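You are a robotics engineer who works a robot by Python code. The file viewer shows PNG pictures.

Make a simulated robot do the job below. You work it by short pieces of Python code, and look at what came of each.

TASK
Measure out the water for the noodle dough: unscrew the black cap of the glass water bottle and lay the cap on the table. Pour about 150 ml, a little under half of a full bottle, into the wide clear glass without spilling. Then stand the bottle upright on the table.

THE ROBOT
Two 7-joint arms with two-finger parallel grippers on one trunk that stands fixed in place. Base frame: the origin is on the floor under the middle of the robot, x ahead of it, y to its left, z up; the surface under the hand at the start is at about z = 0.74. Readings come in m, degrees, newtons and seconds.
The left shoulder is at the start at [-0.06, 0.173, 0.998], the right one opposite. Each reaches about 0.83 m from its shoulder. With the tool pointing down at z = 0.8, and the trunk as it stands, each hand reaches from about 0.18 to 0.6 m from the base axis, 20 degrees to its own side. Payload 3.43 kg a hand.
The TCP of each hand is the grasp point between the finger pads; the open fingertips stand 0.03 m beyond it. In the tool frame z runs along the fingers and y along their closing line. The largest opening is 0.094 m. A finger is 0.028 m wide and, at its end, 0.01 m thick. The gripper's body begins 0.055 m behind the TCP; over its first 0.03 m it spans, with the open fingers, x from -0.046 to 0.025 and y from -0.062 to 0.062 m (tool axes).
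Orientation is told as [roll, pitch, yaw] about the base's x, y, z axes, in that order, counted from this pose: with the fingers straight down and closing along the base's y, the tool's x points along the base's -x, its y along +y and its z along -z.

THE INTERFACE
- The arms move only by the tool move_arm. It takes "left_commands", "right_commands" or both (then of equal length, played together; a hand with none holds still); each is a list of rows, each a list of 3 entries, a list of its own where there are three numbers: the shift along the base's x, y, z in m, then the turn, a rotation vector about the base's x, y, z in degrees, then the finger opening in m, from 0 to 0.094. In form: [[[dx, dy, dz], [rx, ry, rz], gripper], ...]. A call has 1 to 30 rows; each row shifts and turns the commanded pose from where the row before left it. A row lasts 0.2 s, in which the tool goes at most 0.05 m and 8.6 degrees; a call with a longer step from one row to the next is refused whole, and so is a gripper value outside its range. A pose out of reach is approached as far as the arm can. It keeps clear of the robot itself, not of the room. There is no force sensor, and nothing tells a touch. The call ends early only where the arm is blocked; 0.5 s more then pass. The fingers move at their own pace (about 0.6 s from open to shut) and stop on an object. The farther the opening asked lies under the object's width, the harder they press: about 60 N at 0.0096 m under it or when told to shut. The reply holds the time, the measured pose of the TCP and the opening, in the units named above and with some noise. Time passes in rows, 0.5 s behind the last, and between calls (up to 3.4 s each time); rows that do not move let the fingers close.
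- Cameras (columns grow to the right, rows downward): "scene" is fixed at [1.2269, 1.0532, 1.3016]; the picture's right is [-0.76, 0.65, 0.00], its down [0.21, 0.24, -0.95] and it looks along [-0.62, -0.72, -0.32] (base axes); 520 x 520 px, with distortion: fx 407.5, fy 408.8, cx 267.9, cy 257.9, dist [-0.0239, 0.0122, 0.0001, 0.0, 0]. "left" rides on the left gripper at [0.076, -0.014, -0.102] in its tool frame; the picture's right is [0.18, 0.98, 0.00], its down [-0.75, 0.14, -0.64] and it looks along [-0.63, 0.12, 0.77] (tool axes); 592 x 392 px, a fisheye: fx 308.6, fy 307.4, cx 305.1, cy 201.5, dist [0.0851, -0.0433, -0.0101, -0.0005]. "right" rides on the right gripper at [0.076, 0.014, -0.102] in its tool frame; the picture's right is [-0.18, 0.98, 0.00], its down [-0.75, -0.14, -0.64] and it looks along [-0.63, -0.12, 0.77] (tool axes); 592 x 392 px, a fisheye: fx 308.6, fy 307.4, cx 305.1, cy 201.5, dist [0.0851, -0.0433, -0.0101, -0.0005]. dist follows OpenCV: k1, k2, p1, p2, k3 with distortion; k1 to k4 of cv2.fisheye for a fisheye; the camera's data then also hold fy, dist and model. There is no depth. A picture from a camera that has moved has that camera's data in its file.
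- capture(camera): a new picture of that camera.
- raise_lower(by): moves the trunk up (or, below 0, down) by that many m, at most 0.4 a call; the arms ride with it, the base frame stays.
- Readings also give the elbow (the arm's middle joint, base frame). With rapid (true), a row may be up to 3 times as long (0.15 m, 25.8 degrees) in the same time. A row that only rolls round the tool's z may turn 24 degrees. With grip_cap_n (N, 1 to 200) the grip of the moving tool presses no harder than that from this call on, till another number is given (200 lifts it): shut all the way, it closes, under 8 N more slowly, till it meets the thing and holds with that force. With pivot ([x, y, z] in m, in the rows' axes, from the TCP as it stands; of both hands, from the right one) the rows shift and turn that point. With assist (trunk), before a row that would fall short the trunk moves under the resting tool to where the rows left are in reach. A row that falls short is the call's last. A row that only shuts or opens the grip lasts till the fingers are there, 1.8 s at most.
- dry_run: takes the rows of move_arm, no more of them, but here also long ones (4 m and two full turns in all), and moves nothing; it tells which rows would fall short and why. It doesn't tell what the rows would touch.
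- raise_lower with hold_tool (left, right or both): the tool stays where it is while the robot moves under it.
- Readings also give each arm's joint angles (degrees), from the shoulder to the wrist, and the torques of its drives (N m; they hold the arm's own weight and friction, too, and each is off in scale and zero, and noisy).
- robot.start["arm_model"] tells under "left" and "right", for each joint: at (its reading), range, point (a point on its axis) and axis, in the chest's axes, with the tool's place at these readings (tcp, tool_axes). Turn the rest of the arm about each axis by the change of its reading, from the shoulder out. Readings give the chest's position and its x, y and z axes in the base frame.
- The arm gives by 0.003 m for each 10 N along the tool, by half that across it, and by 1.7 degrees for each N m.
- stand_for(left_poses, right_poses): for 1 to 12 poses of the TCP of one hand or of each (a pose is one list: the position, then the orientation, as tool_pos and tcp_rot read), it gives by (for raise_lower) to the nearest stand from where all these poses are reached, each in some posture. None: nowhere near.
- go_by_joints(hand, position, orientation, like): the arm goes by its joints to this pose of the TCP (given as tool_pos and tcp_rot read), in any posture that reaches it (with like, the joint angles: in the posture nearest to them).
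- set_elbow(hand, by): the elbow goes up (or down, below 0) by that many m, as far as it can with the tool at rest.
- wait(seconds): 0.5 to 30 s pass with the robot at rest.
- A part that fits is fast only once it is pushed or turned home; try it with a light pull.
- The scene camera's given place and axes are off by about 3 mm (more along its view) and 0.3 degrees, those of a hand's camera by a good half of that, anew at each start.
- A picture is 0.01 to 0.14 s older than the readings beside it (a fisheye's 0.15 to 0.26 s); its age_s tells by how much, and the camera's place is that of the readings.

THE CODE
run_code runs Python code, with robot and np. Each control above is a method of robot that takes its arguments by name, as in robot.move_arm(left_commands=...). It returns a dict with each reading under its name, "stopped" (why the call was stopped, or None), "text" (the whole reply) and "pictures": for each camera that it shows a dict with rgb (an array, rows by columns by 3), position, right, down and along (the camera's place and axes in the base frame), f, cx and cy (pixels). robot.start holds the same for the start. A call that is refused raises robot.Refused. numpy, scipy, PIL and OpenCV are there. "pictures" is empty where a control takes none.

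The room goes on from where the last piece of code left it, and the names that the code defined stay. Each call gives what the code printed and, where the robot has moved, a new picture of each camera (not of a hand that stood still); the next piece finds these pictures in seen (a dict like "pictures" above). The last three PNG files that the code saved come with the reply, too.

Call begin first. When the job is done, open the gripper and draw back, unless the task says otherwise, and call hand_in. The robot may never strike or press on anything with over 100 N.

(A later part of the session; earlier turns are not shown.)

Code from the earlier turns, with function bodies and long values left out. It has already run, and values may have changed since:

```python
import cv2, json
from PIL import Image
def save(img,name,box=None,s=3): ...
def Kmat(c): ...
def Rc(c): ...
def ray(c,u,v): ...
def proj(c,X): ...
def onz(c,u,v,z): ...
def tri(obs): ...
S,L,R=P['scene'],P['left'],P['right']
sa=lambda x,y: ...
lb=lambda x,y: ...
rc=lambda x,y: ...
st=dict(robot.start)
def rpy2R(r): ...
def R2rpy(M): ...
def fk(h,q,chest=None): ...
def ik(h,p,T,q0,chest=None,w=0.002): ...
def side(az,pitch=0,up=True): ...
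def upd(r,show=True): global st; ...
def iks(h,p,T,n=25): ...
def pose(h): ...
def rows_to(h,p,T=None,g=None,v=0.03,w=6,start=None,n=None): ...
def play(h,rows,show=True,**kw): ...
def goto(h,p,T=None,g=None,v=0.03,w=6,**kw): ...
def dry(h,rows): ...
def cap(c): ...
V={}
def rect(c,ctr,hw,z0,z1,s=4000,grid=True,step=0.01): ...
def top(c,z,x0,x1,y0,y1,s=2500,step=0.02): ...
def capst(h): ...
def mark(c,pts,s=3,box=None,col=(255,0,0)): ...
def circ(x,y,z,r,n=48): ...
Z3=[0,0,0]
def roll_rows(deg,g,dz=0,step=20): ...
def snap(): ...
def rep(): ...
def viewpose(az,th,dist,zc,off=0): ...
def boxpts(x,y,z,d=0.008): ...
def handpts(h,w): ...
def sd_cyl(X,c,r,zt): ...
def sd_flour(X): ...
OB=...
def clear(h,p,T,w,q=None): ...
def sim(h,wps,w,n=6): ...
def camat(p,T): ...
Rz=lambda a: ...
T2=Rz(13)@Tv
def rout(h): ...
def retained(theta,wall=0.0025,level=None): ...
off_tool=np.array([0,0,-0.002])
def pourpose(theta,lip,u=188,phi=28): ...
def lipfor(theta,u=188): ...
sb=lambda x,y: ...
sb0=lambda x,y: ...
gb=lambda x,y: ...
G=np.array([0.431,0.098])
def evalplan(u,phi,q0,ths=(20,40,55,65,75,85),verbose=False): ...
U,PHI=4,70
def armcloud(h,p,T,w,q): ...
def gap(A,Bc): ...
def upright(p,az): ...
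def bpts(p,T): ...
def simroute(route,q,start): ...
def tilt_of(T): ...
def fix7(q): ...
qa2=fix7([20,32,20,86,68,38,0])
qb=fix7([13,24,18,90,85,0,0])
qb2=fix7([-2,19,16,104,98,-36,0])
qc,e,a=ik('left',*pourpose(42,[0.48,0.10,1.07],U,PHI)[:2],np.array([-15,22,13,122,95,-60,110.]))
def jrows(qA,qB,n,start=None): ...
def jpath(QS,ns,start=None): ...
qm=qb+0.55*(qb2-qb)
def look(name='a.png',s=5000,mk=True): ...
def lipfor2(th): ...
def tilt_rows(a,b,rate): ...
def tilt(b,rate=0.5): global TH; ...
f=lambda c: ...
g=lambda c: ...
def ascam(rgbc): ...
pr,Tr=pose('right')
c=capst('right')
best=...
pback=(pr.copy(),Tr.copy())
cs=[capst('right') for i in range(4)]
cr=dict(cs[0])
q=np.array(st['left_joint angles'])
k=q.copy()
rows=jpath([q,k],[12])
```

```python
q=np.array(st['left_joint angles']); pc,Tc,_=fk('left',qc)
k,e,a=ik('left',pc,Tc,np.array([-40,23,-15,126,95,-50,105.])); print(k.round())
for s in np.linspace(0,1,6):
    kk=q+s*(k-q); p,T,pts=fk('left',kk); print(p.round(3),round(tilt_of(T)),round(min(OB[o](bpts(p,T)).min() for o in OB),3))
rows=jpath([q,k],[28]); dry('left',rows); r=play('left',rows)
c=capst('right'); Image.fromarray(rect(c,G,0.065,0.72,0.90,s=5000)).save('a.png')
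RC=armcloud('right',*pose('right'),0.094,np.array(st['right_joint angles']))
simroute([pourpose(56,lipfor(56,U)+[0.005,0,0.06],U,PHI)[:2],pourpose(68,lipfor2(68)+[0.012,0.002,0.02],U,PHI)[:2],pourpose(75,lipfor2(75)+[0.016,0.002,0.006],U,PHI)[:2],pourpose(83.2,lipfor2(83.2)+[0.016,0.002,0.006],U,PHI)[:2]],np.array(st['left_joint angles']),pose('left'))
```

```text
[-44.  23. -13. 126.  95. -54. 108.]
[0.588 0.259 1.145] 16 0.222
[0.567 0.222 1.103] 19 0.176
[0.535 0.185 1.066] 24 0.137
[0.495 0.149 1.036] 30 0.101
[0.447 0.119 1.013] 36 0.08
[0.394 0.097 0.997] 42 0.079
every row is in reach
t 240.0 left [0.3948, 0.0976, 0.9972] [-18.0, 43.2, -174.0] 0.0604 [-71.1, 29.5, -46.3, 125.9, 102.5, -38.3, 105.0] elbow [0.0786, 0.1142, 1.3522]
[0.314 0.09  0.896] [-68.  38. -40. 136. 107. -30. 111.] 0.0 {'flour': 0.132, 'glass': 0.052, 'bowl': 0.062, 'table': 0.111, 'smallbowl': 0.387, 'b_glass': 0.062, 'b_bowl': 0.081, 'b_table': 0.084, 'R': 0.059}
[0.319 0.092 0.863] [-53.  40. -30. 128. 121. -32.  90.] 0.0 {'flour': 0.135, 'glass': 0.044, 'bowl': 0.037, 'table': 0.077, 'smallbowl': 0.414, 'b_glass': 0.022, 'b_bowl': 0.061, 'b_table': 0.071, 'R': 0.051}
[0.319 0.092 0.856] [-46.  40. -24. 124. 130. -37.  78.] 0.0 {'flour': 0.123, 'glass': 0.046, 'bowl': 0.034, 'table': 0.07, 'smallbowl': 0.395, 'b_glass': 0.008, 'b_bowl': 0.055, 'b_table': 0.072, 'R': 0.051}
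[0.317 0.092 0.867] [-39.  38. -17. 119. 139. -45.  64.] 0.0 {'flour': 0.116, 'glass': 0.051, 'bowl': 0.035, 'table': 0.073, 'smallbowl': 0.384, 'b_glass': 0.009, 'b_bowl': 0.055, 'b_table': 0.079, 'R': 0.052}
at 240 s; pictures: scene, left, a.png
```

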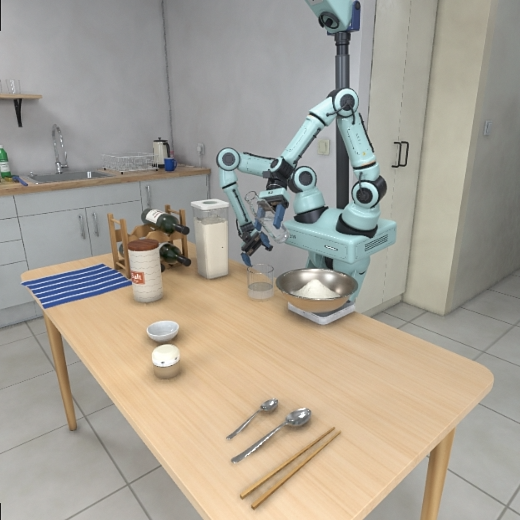

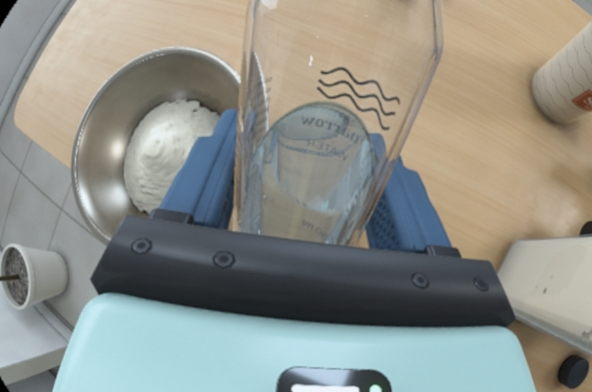

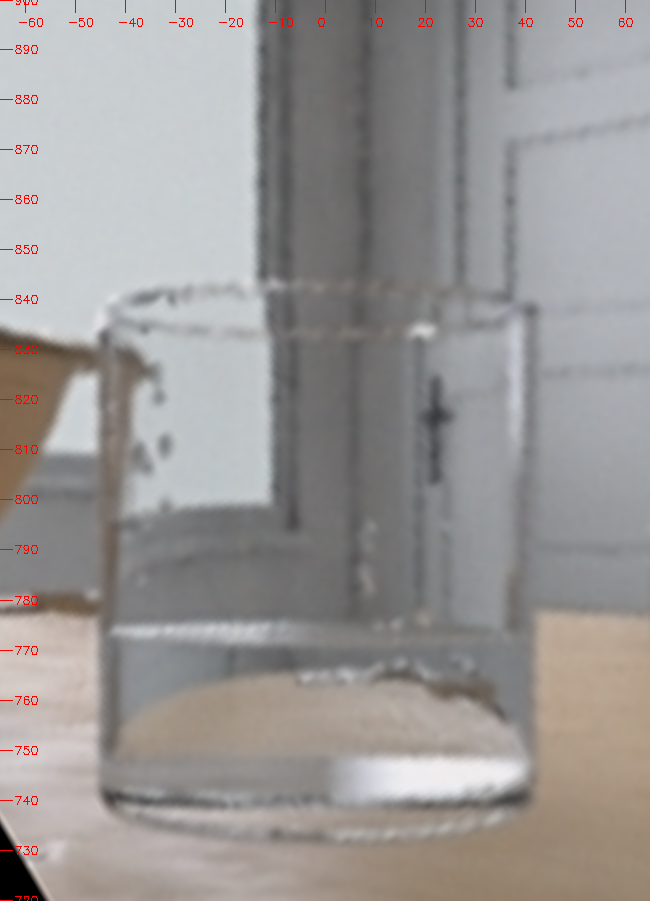

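```python
r=goto('left',*pourpose(56,lipfor(56,U)+[0.005,0,0.06],U,PHI)[:2],v=0.01,w=1.5)
r=goto('left',*pourpose(68,lipfor2(68)+[0.012,0.002,0.022],U,PHI)[:2],v=0.005,w=1.2)
r=goto('left',*pourpose(75,lipfor2(75)+[0.016,0.002,0.008],U,PHI)[:2],v=0.003,w=0.8)
TH=75
upd(robot.wait(seconds=2),False)
c3,lipc=look('a.png')
dry('left',tilt_rows(75,83.3,0.9))
```

```text
t 244.4 left [0.3127, 0.0907, 0.8954] [-19.5, 29.1, -174.4] 0.0604 [-68.2, 38.4, -40.3, 135.7, 107.1, -30.3, 110.8] elbow [0.0965, 0.0669, 1.3315]
t 247.5 left [0.3194, 0.0919, 0.8652] [-19.5, 17.1, -174.4] 0.0604 [-53.3, 39.5, -30.1, 127.9, 122.1, -32.3, 88.9] elbow [0.147, 0.0909, 1.3122]
t 250.4 left [0.3192, 0.0917, 0.8567] [-19.6, 10.2, -174.4] 0.0604 [-45.7, 39.4, -23.9, 123.9, 130.2, -36.7, 76.9] elbow [0.1657, 0.1093, 1.3043]
tilt 74.82 lip low [0.4341 0.0967 0.8697] lip-G [ 0.0031 -0.0013] gap glass 0.0095
every row is in reach
at 252 s; pictures: scene, left, a.png
```

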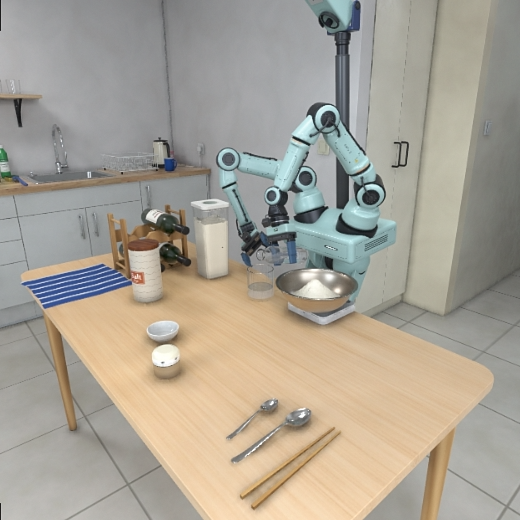

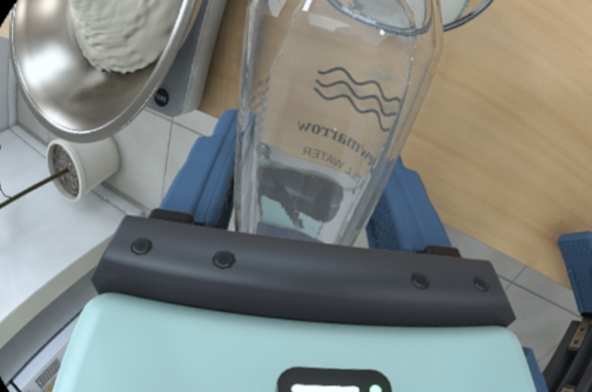

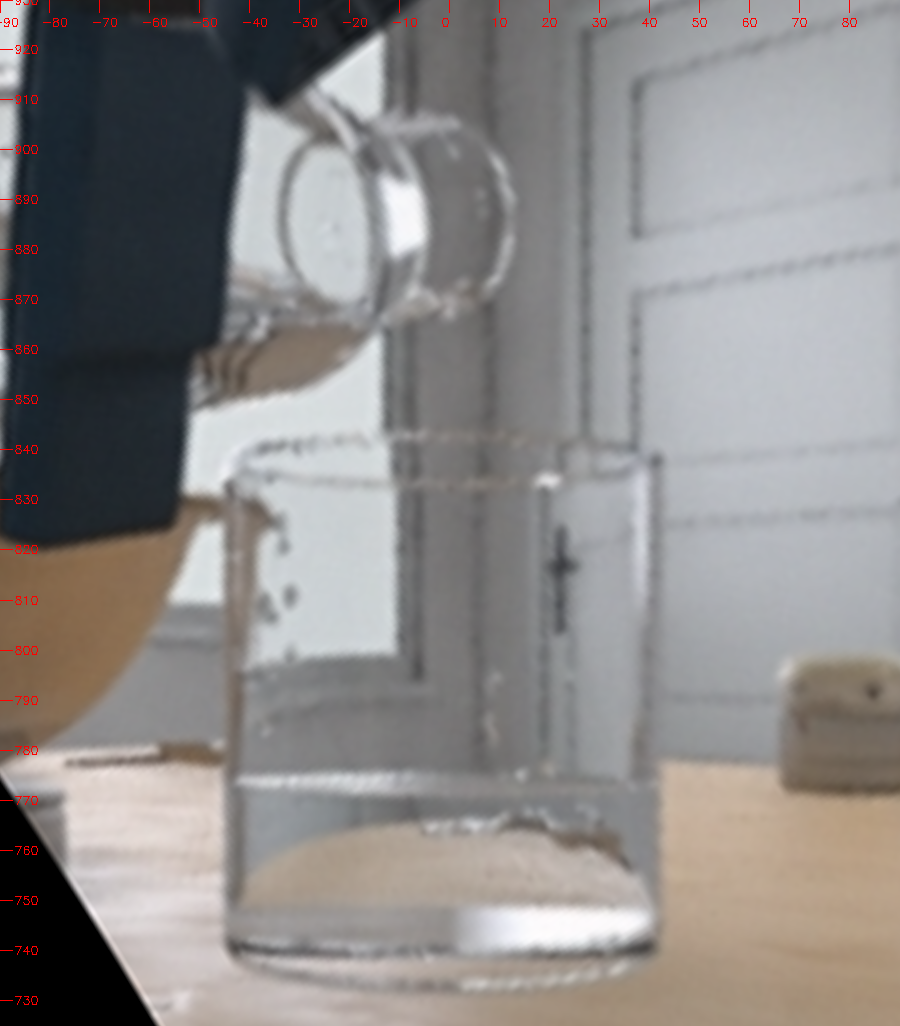

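```python
cpre=c3
tilt(83.35,0.9)
c=capst('right'); print(tilt_of(pose('left')[1]))
upd(robot.wait(seconds=0.6),False)
c2=capst('right')
tilt(75,1.5)
upd(robot.wait(seconds=3),False)
c3,lipc=look('b.png')
Image.fromarray(np.hstack([rect(k,G,0.07,0.725,0.92,s=4000) for k in (c,c2)])).save('a.png')
Image.fromarray(np.vstack([rect(k,G,0.05,0.73,0.785,s=10000,step=0.005) for k in (cpre,c3)])).save('c.png')
```

```text
t 255.0 left [0.3175, 0.0924, 0.8684] [-19.8, 1.7, -174.5] 0.0604 [-38.6, 37.6, -17.4, 118.4, 139.7, -45.9, 63.2] elbow [0.173, 0.1331, 1.2982]
83.42137031809423
t 257.5 left [0.3184, 0.0924, 0.8576] [-19.6, 10.2, -174.5] 0.0604 [-45.3, 39.2, -23.4, 123.9, 129.7, -37.0, 77.4] elbow [0.1643, 0.1094, 1.303]
tilt 74.92 lip low [0.4332 0.0971 0.8706] lip-G [ 0.0022 -0.0009] gap glass 0.0106
at 260 s; pictures: scene, b.png, a.png, c.png
```

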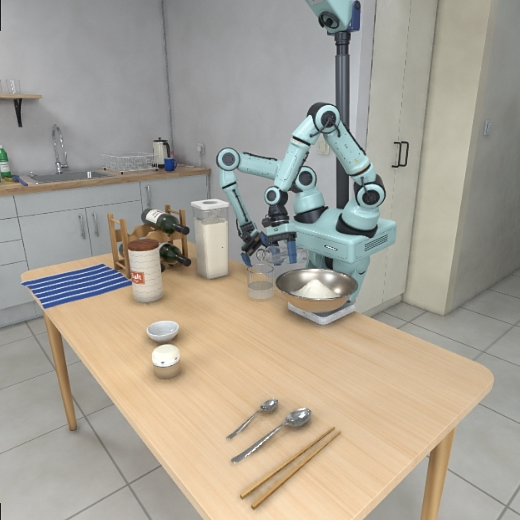

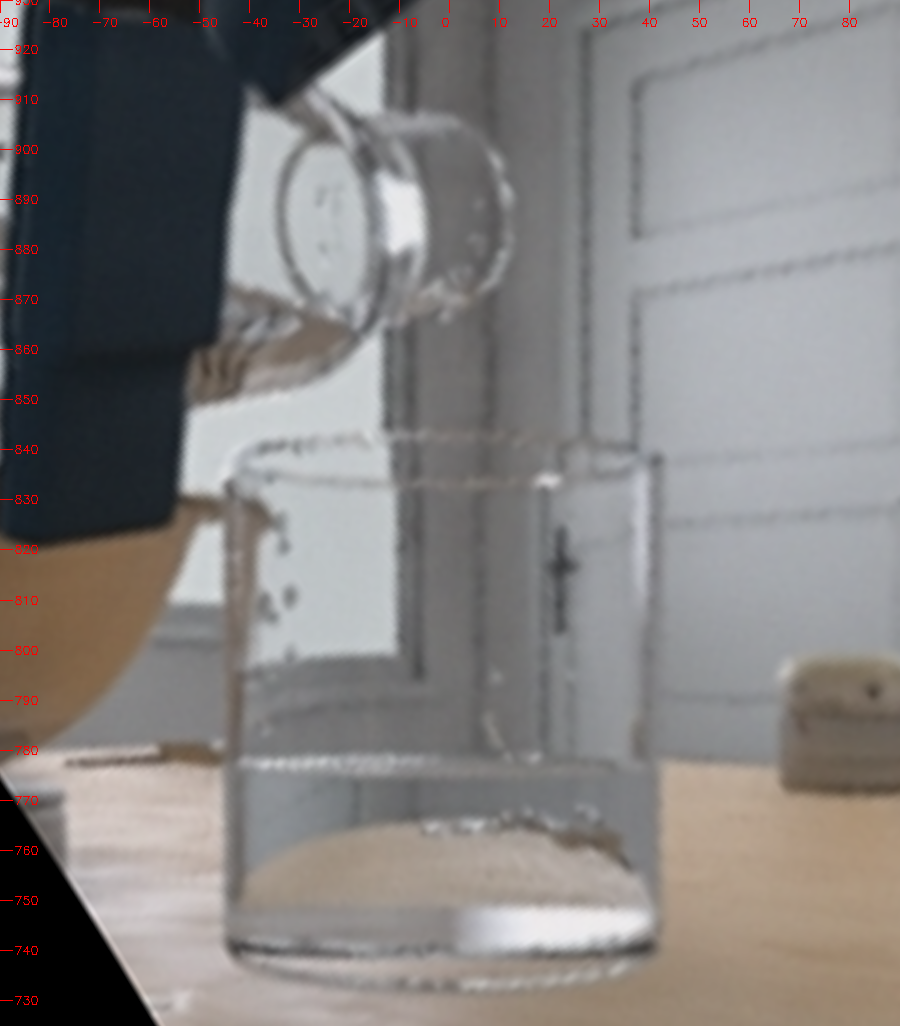

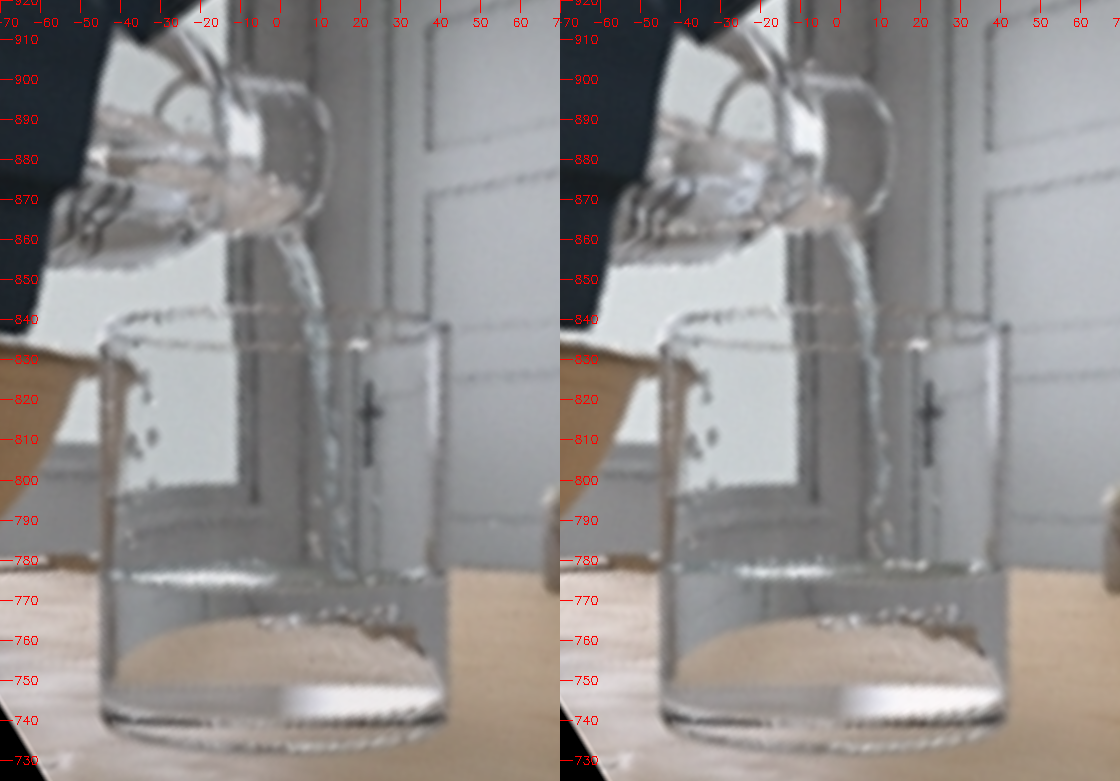

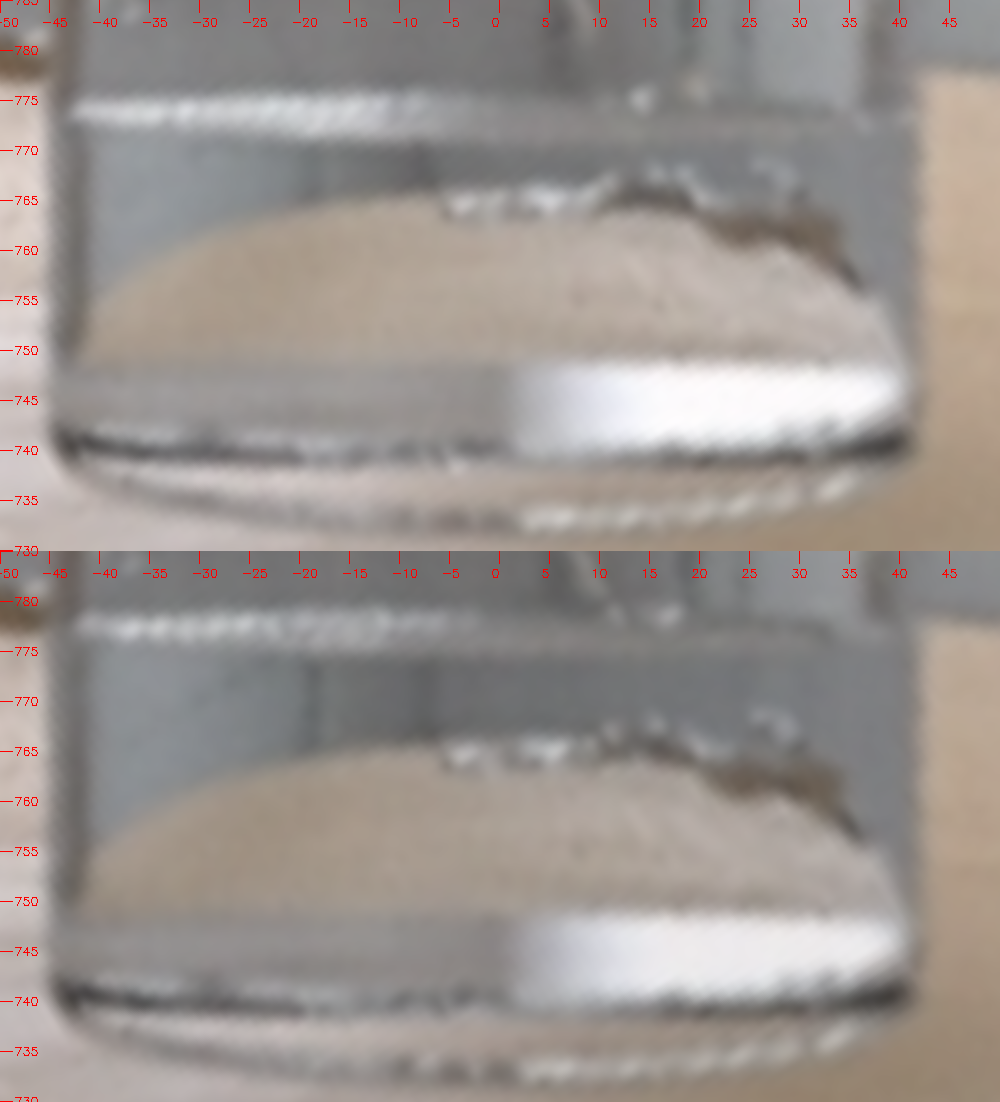

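```python
r=goto('left',*pourpose(66,lipfor2(66)+[0.008,0,0.032],U,PHI)[:2],v=0.004,w=1.5)
r=goto('left',*pourpose(54,lipfor(56,U)+[0.008,0,0.065],U,PHI)[:2],v=0.006,w=1.5)
r=goto('left',*fk('left',qc)[:2],v=0.012,w=2)
q=np.array(st['left_joint angles'])
k1=np.array([-50,31,-58,97,63,-21,121.6])
for s in np.linspace(0,1,6):
    kk=q+s*(k1-q); p,T,pts=fk('left',kk); print(p.round(3),round(tilt_of(T)),round(min(OB[o](bpts(p,T)).min() for o in OB),3))
r=play('left',jpath([q,k1],[28]))
```

```text
t 262.7 left [0.3177, 0.0905, 0.8723] [-19.5, 18.9, -174.2] 0.0604 [-56.3, 39.0, -32.1, 129.3, 120.8, -31.8, 91.5] elbow [0.1331, 0.0902, 1.3187]
t 265.4 left [0.3188, 0.0903, 0.8974] [-19.0, 31.1, -174.0] 0.0604 [-69.6, 39.8, -42.1, 135.6, 104.3, -29.0, 114.6] elbow [0.0958, 0.0587, 1.332]
t 268.8 left [0.3926, 0.0959, 0.9966] [-18.6, 42.8, -174.5] 0.0604 [-71.7, 29.5, -46.4, 125.9, 103.5, -38.6, 103.9] elbow [0.0768, 0.1136, 1.3531]
[0.395 0.097 0.998] 42 0.08
[0.447 0.118 1.024] 36 0.091
[0.493 0.146 1.053] 30 0.117
[0.533 0.181 1.083] 24 0.154
[0.564 0.22  1.115] 19 0.188
[0.587 0.263 1.147] 16 0.223
t 274.8 left [0.588, 0.2645, 1.1473] [-28.9, 70.0, 174.6] 0.0604 [-48.7, 30.8, -56.6, 96.3, 63.1, -21.5, 121.1] elbow [0.138, 0.1506, 1.331]
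at 275 s; pictures: scene, left
```

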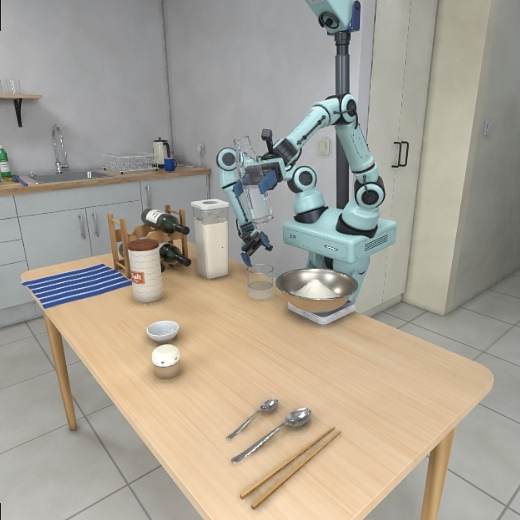

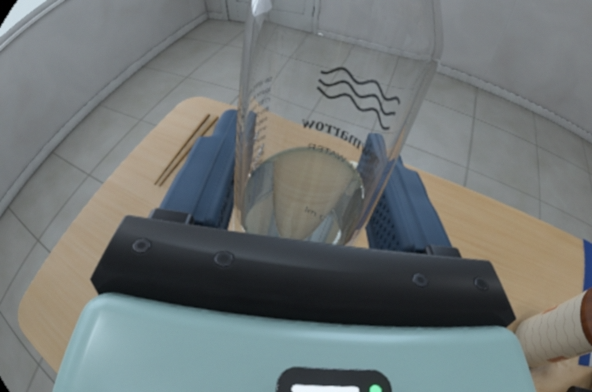

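```python
q=np.array(st['left_joint angles']); k=q.copy(); k[5]=25
print(round(tilt_of(fk('left',k)[1])),fk('left',k)[0])
r=play('left',jpath([q,k],[18]))
PB=np.array([0.56,0.50]); AZP=-25
route=[upright([0.58,0.25,1.08],-35),upright([*PB,1.03],AZP),upright([*PB,0.92],AZP),upright([*PB,0.838],AZP)]
simroute(route,np.array(st['left_joint angles']),pose('left'))
s0=pose('left'); allrows=[]
for p,T in route:
    allrows+=rows_to('left',p,T,start=s0,n=5); s0=(p,T)
dry('left',allrows)
```

```text
39 [0.5555 0.1254 1.073 ]
t 278.8 left [0.5554, 0.1241, 1.071] [15.8, 46.5, 179.8] 0.0604 [-47.3, 30.3, -54.5, 96.0, 61.5, 24.0, 122.1] elbow [0.1362, 0.1564, 1.3281]
[0.58 0.25 1.08] [-11.  35. -44.  92. 113.  69.  46.] 0.0 {'flour': 0.25, 'glass': 0.223, 'bowl': 0.203, 'table': 0.298, 'smallbowl': 0.307, 'b_glass': 0.154, 'b_bowl': 0.153, 'b_table': 0.234, 'R': 0.247}
[0.56 0.5  1.03] [ 23.  51. -45.  59. 115.  82.  62.] 0.0 {'flour': 0.403, 'glass': 0.247, 'bowl': 0.167, 'table': 0.249, 'smallbowl': 0.34, 'b_glass': 0.228, 'b_bowl': 0.13, 'b_table': 0.192, 'R': 0.247}
[0.56 0.5  0.92] [ 29.  63. -41.  53. 120.  83.  54.] 0.0 {'flour': 0.474, 'glass': 0.333, 'bowl': 0.083, 'table': 0.139, 'smallbowl': 0.361, 'b_glass': 0.35, 'b_bowl': 0.114, 'b_table': 0.082, 'R': 0.247}
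[0.56  0.5   0.838] [ 35.  76. -39.  39. 123.  81.  53.] 0.0 {'flour': 0.474, 'glass': 0.304, 'bowl': 0.07, 'table': 0.057, 'smallbowl': 0.343, 'b_glass': 0.35, 'b_bowl': 0.114, 'b_table': 0.0, 'R': 0.247}
every row is in reach
at 279 s; pictures: scene, left
```

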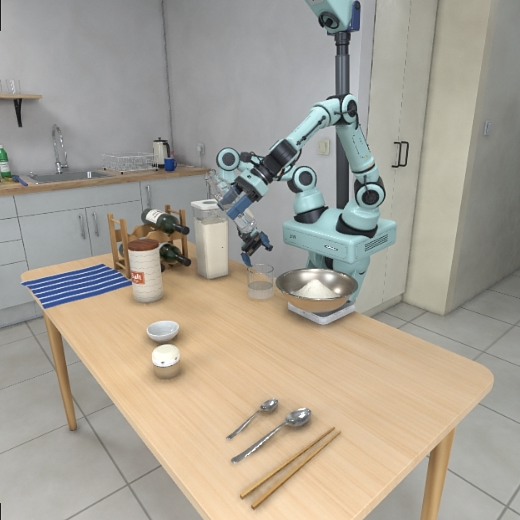

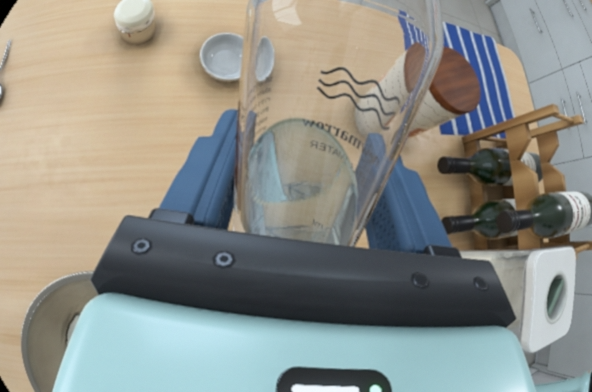

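```python
r=goto('left',*route[0],v=0.015,w=2.5)
r=goto('left',*upright([0.55,0.49,1.03],AZP),v=0.02,w=2.5)
r=goto('left',*upright([0.55,0.49,0.86],AZP),v=0.015,w=2.5)
upd(robot.wait(seconds=2),False)
V['L11']=c=capst('left'); pl,Tl=pose('left'); print(tilt_of(Tl),pl,c['position'],np.linalg.norm((pl+Tl@off_tool-c['position'])[:2]))
Image.fromarray(rect(c,pl+Tl@off_tool,0.04,pl[2]-0.05,pl[2]+0.08,s=7000,step=0.005)).save('a.png')
print(clear('left',pl,Tl,0.094,np.array(st['left_joint angles'])))
```

```text
t 284.3 left [0.5812, 0.2488, 1.0806] [-3.9, 85.1, 140.7] 0.0604 [-4.7, 32.9, -34.3, 91.1, 109.1, 65.2, 45.0] elbow [0.1915, 0.2641, 1.2697]
t 288.3 left [0.5489, 0.4898, 1.0301] [-0.9, 84.8, 154.0] 0.0604 [24.9, 46.1, -35.9, 64.1, 108.7, 79.3, 58.0] elbow [0.2038, 0.3607, 1.1795]
t 292.0 left [0.5495, 0.4906, 0.8595] [-1.4, 84.7, 153.6] 0.0604 [33.7, 68.0, -32.0, 50.8, 116.0, 80.4, 48.5] elbow [0.2227, 0.3824, 1.0555]
0.25244552453850816 [0.5494 0.4905 0.8595] [0.4716 0.5433 0.9457] 0.09205999521002203
{'flour': 0.484, 'glass': 0.3, 'bowl': 0.057, 'salt': 0.543, 'table': 0.079, 'smallbowl': 0.339}
at 294 s; pictures: scene, left, a.png
```

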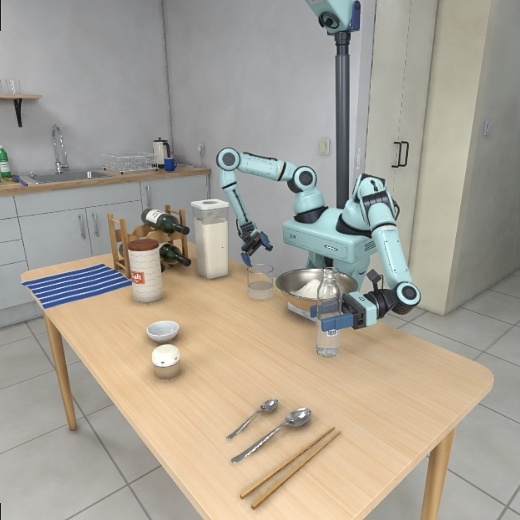

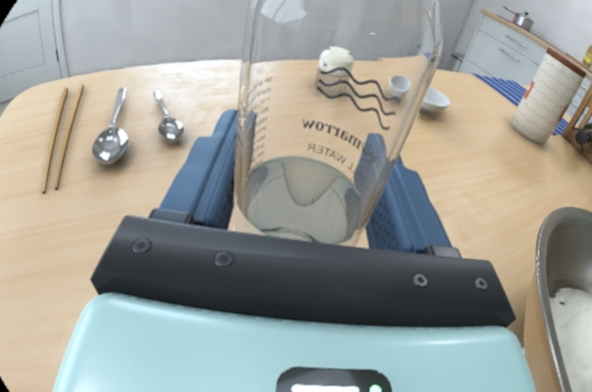

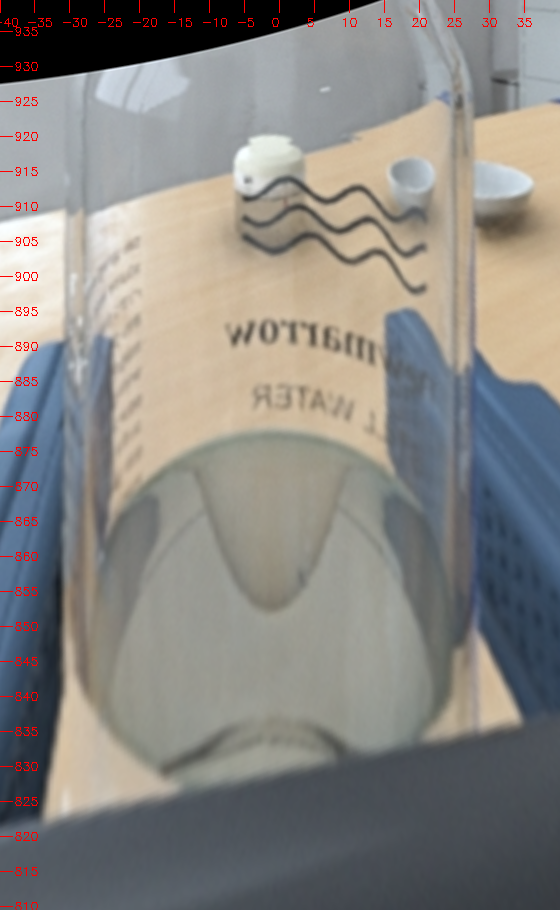

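```python
play('left',[[[0,0,-0.003],Z3,0.0]]*5,show=False)
t0=np.array(st['left_joint torques']); print(st['left_tool_pos'],t0)
for i in range(9):
    play('left',[[[0,0,-0.0015],Z3,0.0]],show=False)
    d=np.array(st['left_joint torques'])-t0; print(st['left_tool_pos'],round(tilt_of(pose('left')[1]),2),d)
    if d[1]>2.6: break
```

```text
[0.5505, 0.4908, 0.8451] [ -5.54 -20.93  -0.46  -6.1    1.45   1.28  -0.01]
[0.5506, 0.4908, 0.8452] 0.26 [ 0.09  0.13  0.07 -0.02  0.02  0.03 -0.01]
[0.5511, 0.4907, 0.8432] 0.26 [ 0.58  0.82  0.37 -0.45  0.09 -0.05 -0.02]
[0.5496, 0.4903, 0.8401] 0.27 [ 0.69  0.84  0.31 -0.4   0.07  0.03 -0.03]
[0.5502, 0.4909, 0.839] 0.18 [ 0.5   0.76  0.38 -0.29  0.07 -0.02 -0.03]
[0.5504, 0.4908, 0.8391] 0.15 [ 0.84  1.94  0.28  0.22 -0.2  -0.19  0.  ]
[0.5502, 0.4908, 0.8391] 0.1 [ 1.53  4.93 -0.2   1.53 -0.89 -0.86 -0.04]
at 298 s; pictures: scene, left
```

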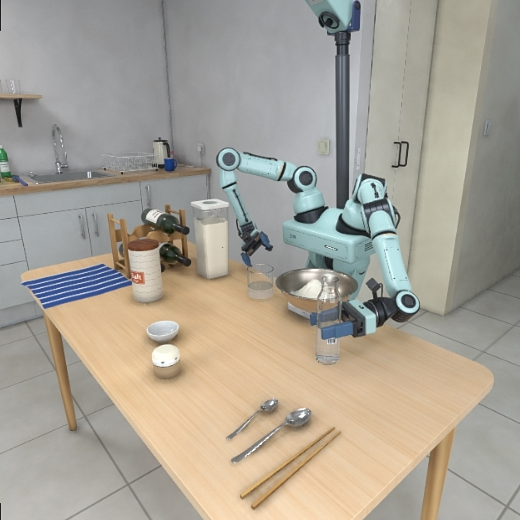

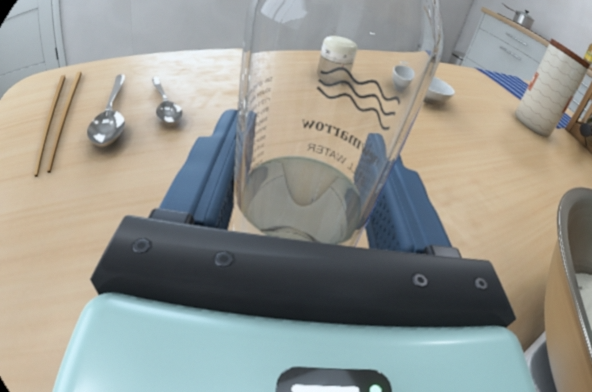

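```python
play('left',[[Z3,Z3,g] for g in [0.052,0.056,0.06,0.064,0.07,0.08,0.094,0.094,0.094]])
pl,Tl=pose('left'); V['L12']=capst('left')
d=Tl[:,2].copy(); d[2]=0; d/=np.linalg.norm(d)
print(clear('left',pl-0.09*d+[0,0,0.02],Tl,0.094))
r=goto('left',pl-0.09*d+[0,0,0.02],None,v=0.012)
V['L13']=capst('left')
Image.fromarray(np.vstack([V['L12']['rgb'],V['L13']['rgb']])).save('a.png')
```

```text
t 300.6 left [0.5493, 0.4907, 0.835] [-1.9, 84.9, 153.1] 0.0935 [35.7, 72.2, -30.6, 46.1, 116.1, 79.7, 48.3] elbow [0.2156, 0.3858, 1.0284]
{'flour': 0.588, 'glass': 0.319, 'bowl': 0.056, 'salt': 0.606, 'table': 0.074, 'smallbowl': 0.422}
t 303.3 left [0.4687, 0.529, 0.8552] [-2.2, 84.8, 152.7] 0.0935 [39.2, 64.0, -33.9, 61.2, 113.5, 91.1, 42.6] elbow [0.1949, 0.4058, 1.0711]
at 303 s; pictures: scene, left, a.png
```

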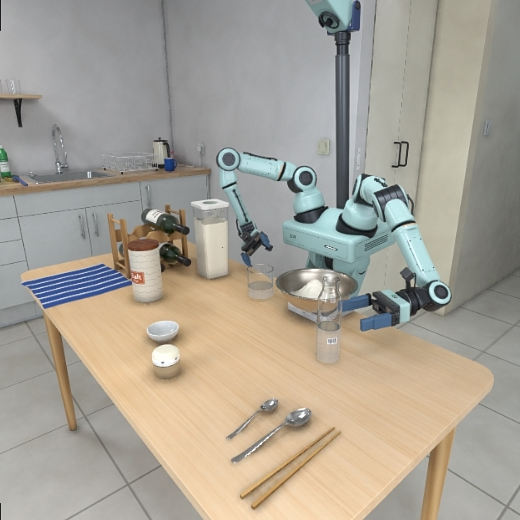

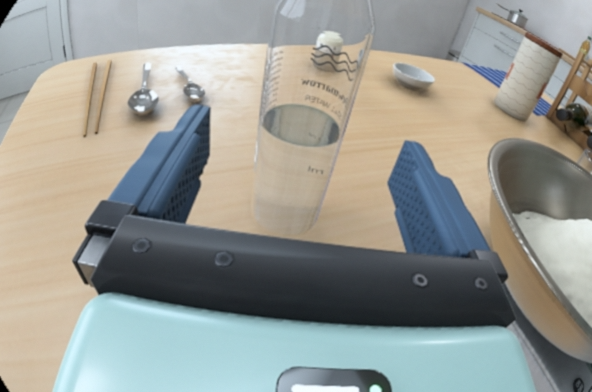

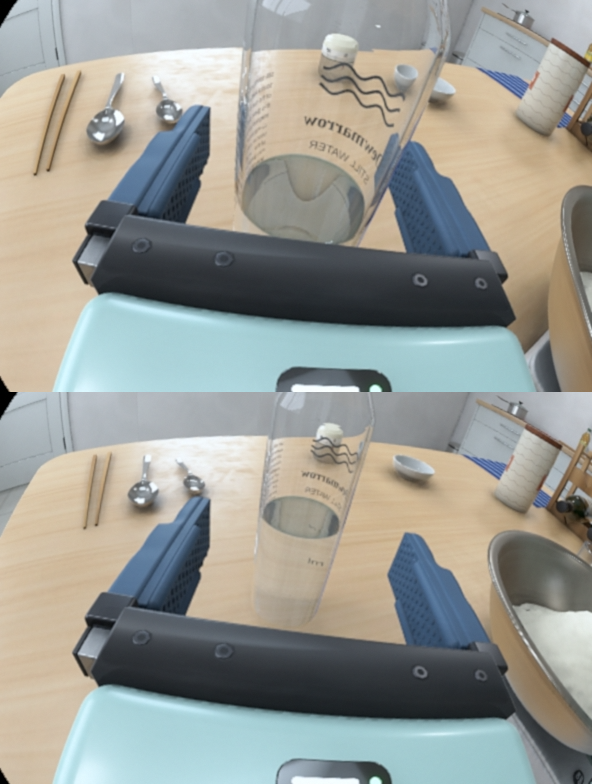

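```python
r=goto('left',[0.44,0.50,1.06],None,v=0.03)
w2=[([0.293,-0.06,0.88],T2),([0.293,-0.06,1.03],T2),([0.30,-0.07,1.10],T2)]
sim('right',w2,0.094)
for p,T in w2: r=goto('right',p,T,v=0.02,w=4)
c=capst('right'); S5=cap('scene')
save(c['rgb'],'a.png',(0,0,260,200),4)
Image.fromarray(np.hstack([cv2.resize(k['rgb'][180:520,0:520],None,fx=1.5,fy=1.5) for k in (S,S5)])).save('b.png')
```

```text
t 305.7 left [0.4401, 0.4986, 1.0612] [-2.4, 84.9, 152.6] 0.0935 [24.4, 31.6, -41.5, 86.6, 102.6, 89.2, 49.3] elbow [0.1528, 0.3559, 1.2482]
[ 0.293 -0.06   0.88 ] [ 16.  43.  -8. 136. -89. -69.  37.] 0.0 {'flour': 0.036, 'glass': 0.129, 'bowl': 0.215, 'salt': 0.323, 'table': 0.033, 'smallbowl': 0.453}
[ 0.293 -0.06   1.03 ] [  9.  11.  -5. 143. -94. -64.  65.] 0.0 {'flour': 0.036, 'glass': 0.132, 'bowl': 0.222, 'salt': 0.323, 'table': 0.105, 'smallbowl': 0.456}
[ 0.3  -0.07  1.1 ] [   7.   -1.   -4.  139. -100.  -63.   83.] 0.0 {'flour': 0.04, 'glass': 0.198, 'bowl': 0.269, 'salt': 0.335, 'table': 0.241, 'smallbowl': 0.498}
t 307.1 right [0.2946, -0.0606, 0.8793] [78.0, -41.4, -11.7] 0.094 [16.3, 43.1, -7.2, 135.5, -89.7, -68.9, 37.5] elbow [0.2207, -0.3157, 1.2038]
t 309.7 right [0.293, -0.0594, 1.0315] [77.2, -41.0, -11.3] 0.094 [9.3, 10.8, -4.4, 142.9, -94.2, -63.1, 65.4] elbow [0.0885, -0.2955, 1.3282]
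t 311.1 right [0.3003, -0.0712, 1.1009] [77.9, -40.8, -11.6] 0.094 [7.6, -0.7, -3.2, 138.5, -100.3, -63.4, 83.6] elbow [0.0282, -0.2925, 1.3499]
at 311 s; pictures: scene, right, left, a.png, b.png
```

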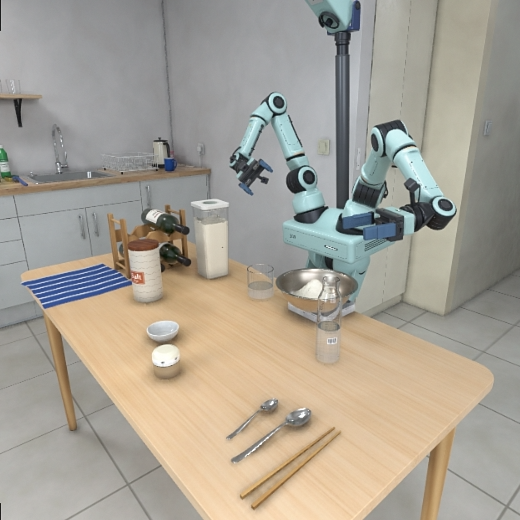

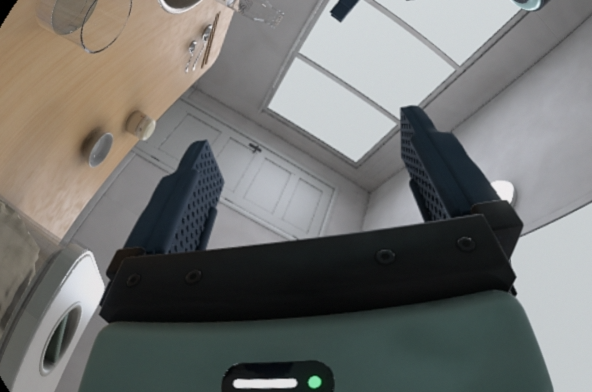

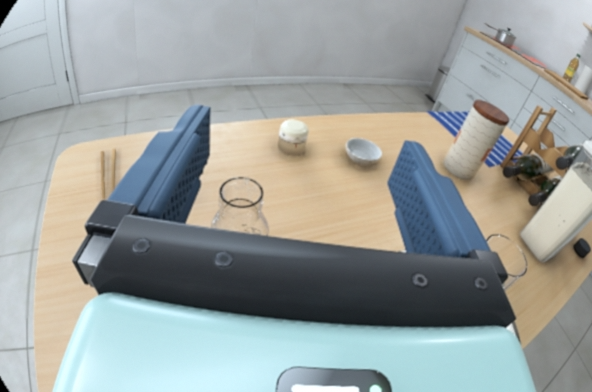

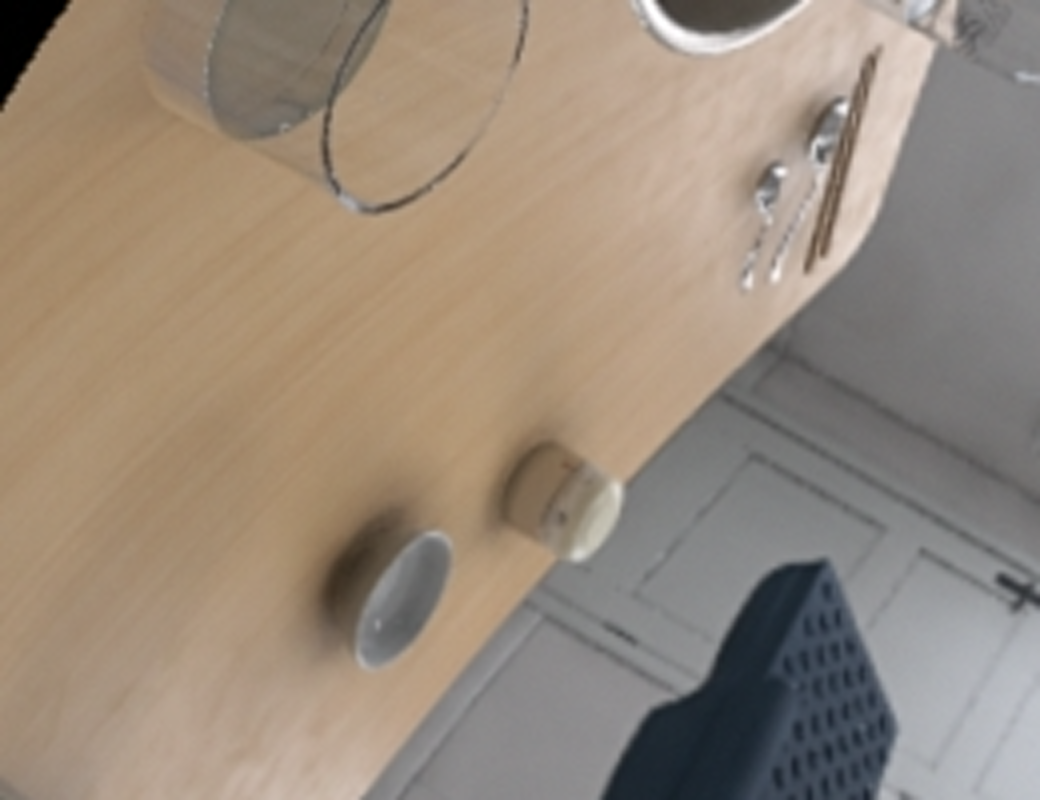

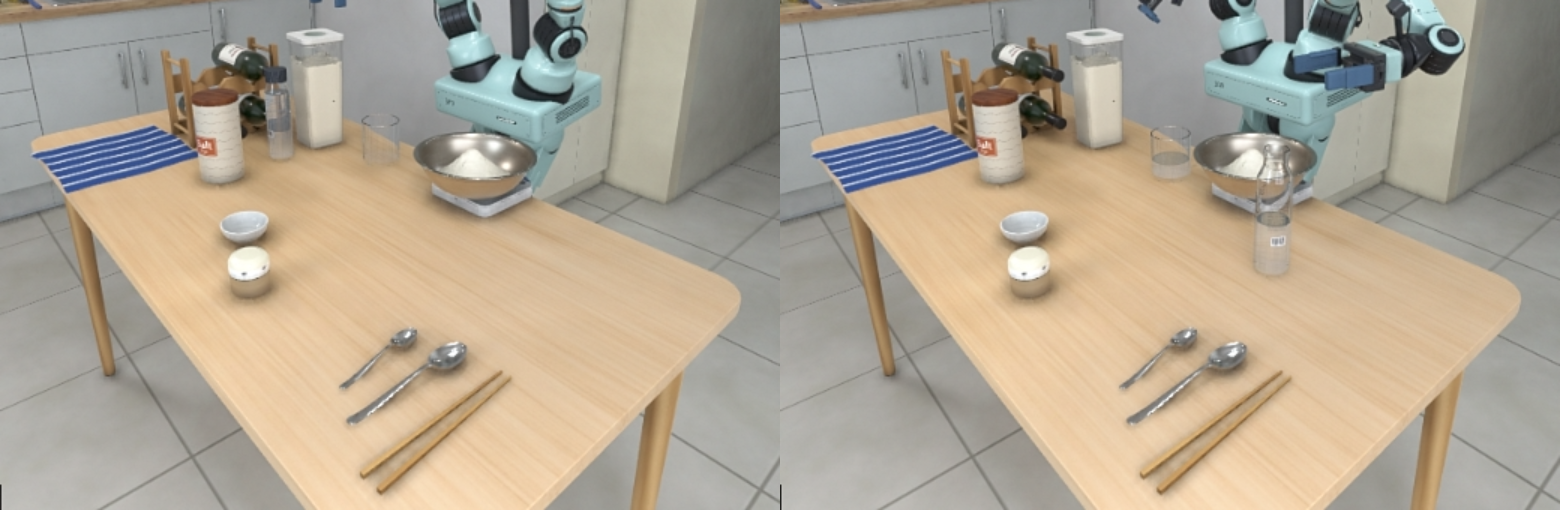

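```python
r=goto('left',[0.40,0.36,1.14],side(-60,20,True),v=0.03)
r=goto('left',[0.36,0.20,1.04],side(-75,45,True),v=0.03)
upd(robot.wait(seconds=0.5),False)
c=capst('left')
Image.fromarray(np.hstack([top(c,0.74,0.25,0.50,0.0,0.18,3200),top(L,0.74,0.25,0.50,0.0,0.18,3200)])).save('a.png')
save(c['rgb'],'b.png',(180,0,440,240),4)
r=goto('left',[0.36,0.24,1.16],None,v=0.03)
```

```text
t 313.3 left [0.3978, 0.361, 1.1428] [-0.1, 70.2, 120.0] 0.0935 [6.4, 18.5, -45.1, 83.3, 67.3, 98.3, 59.5] elbow [0.1147, 0.3124, 1.3042]
t 315.7 left [0.3627, 0.2006, 1.0378] [0.2, 44.9, 104.8] 0.0935 [-18.9, 9.2, -39.1, 110.1, 38.1, 62.7, 62.5] elbow [0.0804, 0.2758, 1.3418]
t 317.8 left [0.3588, 0.2396, 1.1587] [0.2, 44.9, 104.8] 0.0935 [-20.6, 1.7, -38.1, 92.7, 28.7, 80.4, 79.2] elbow [0.0376, 0.2865, 1.346]
at 318 s; pictures: scene, left, a.png, b.png
```

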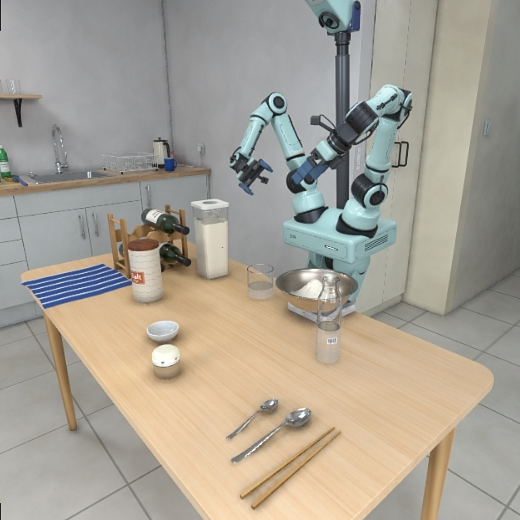

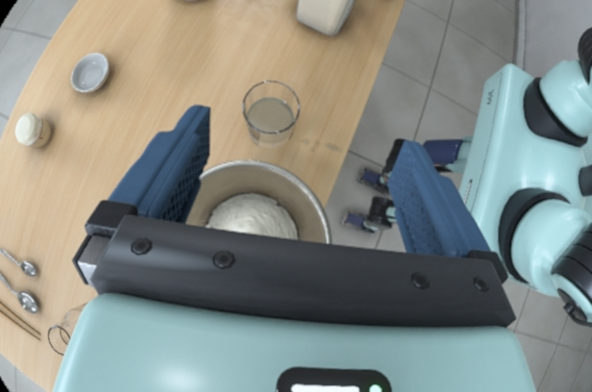

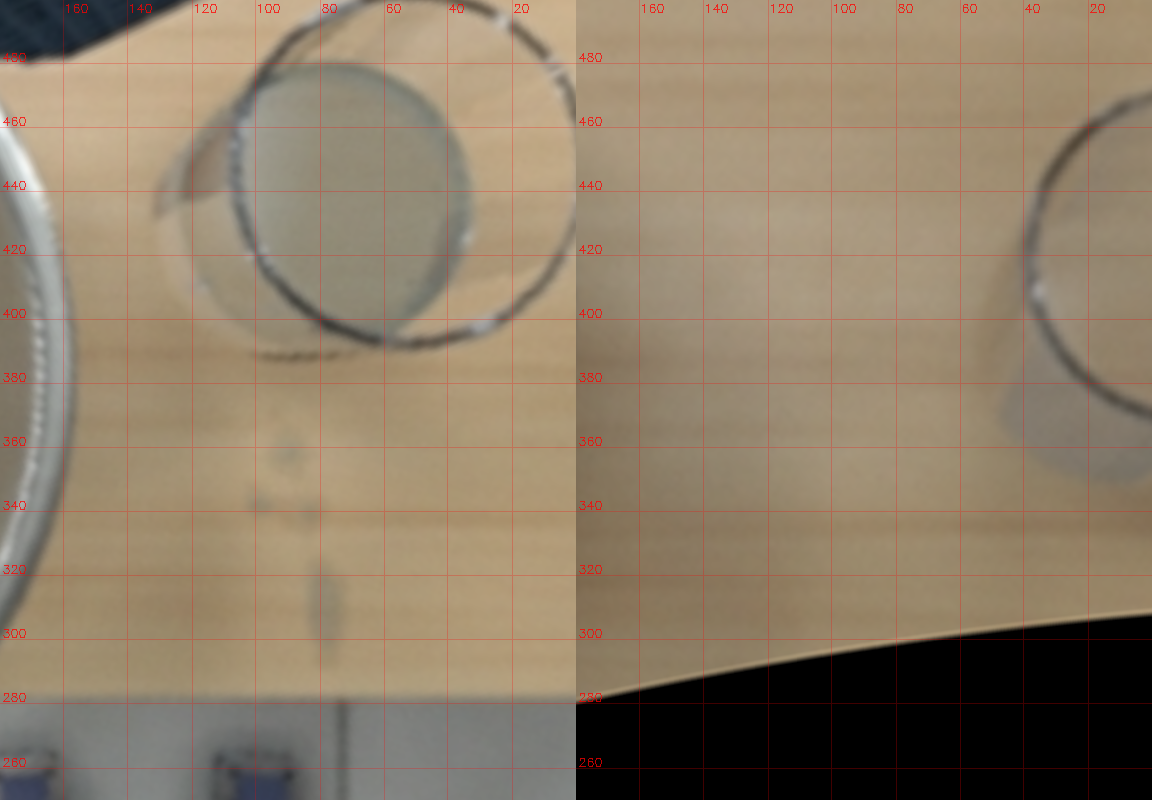

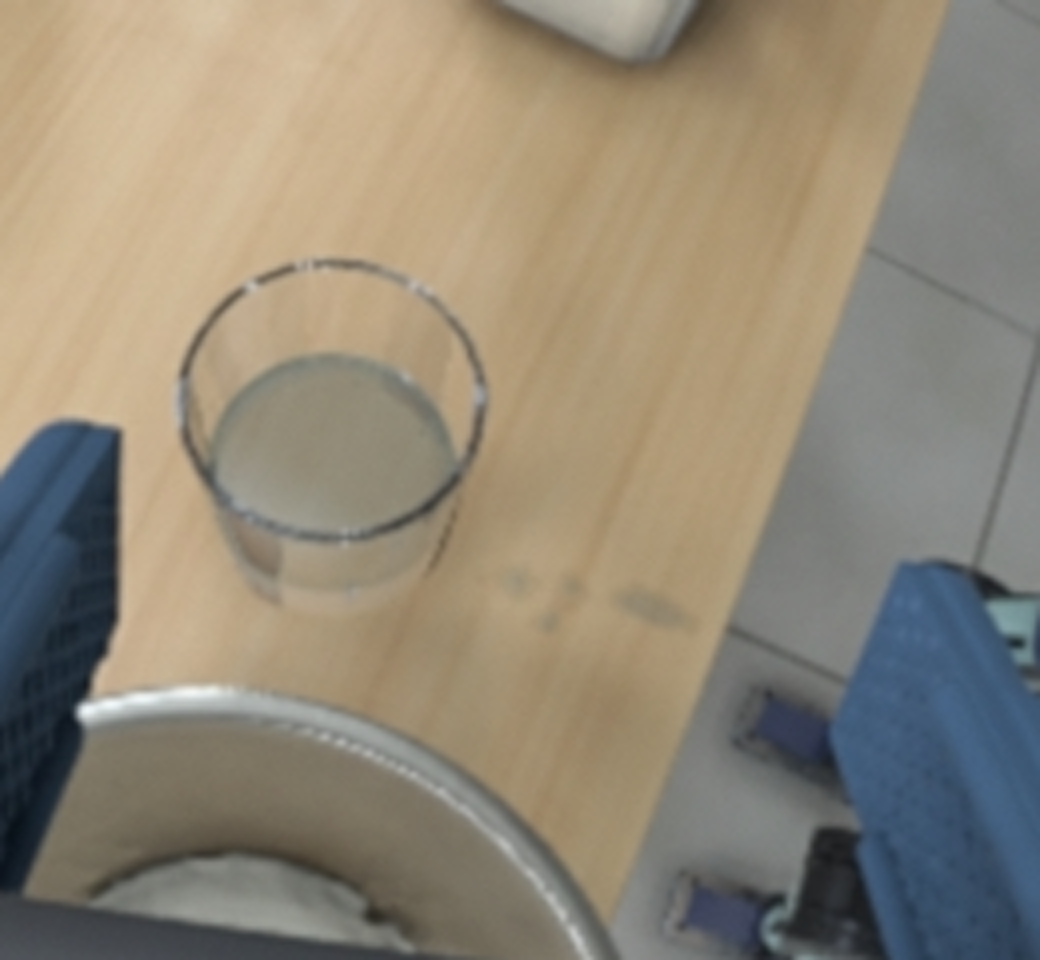

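Request:
hand_in()

```text
Handed in.
```

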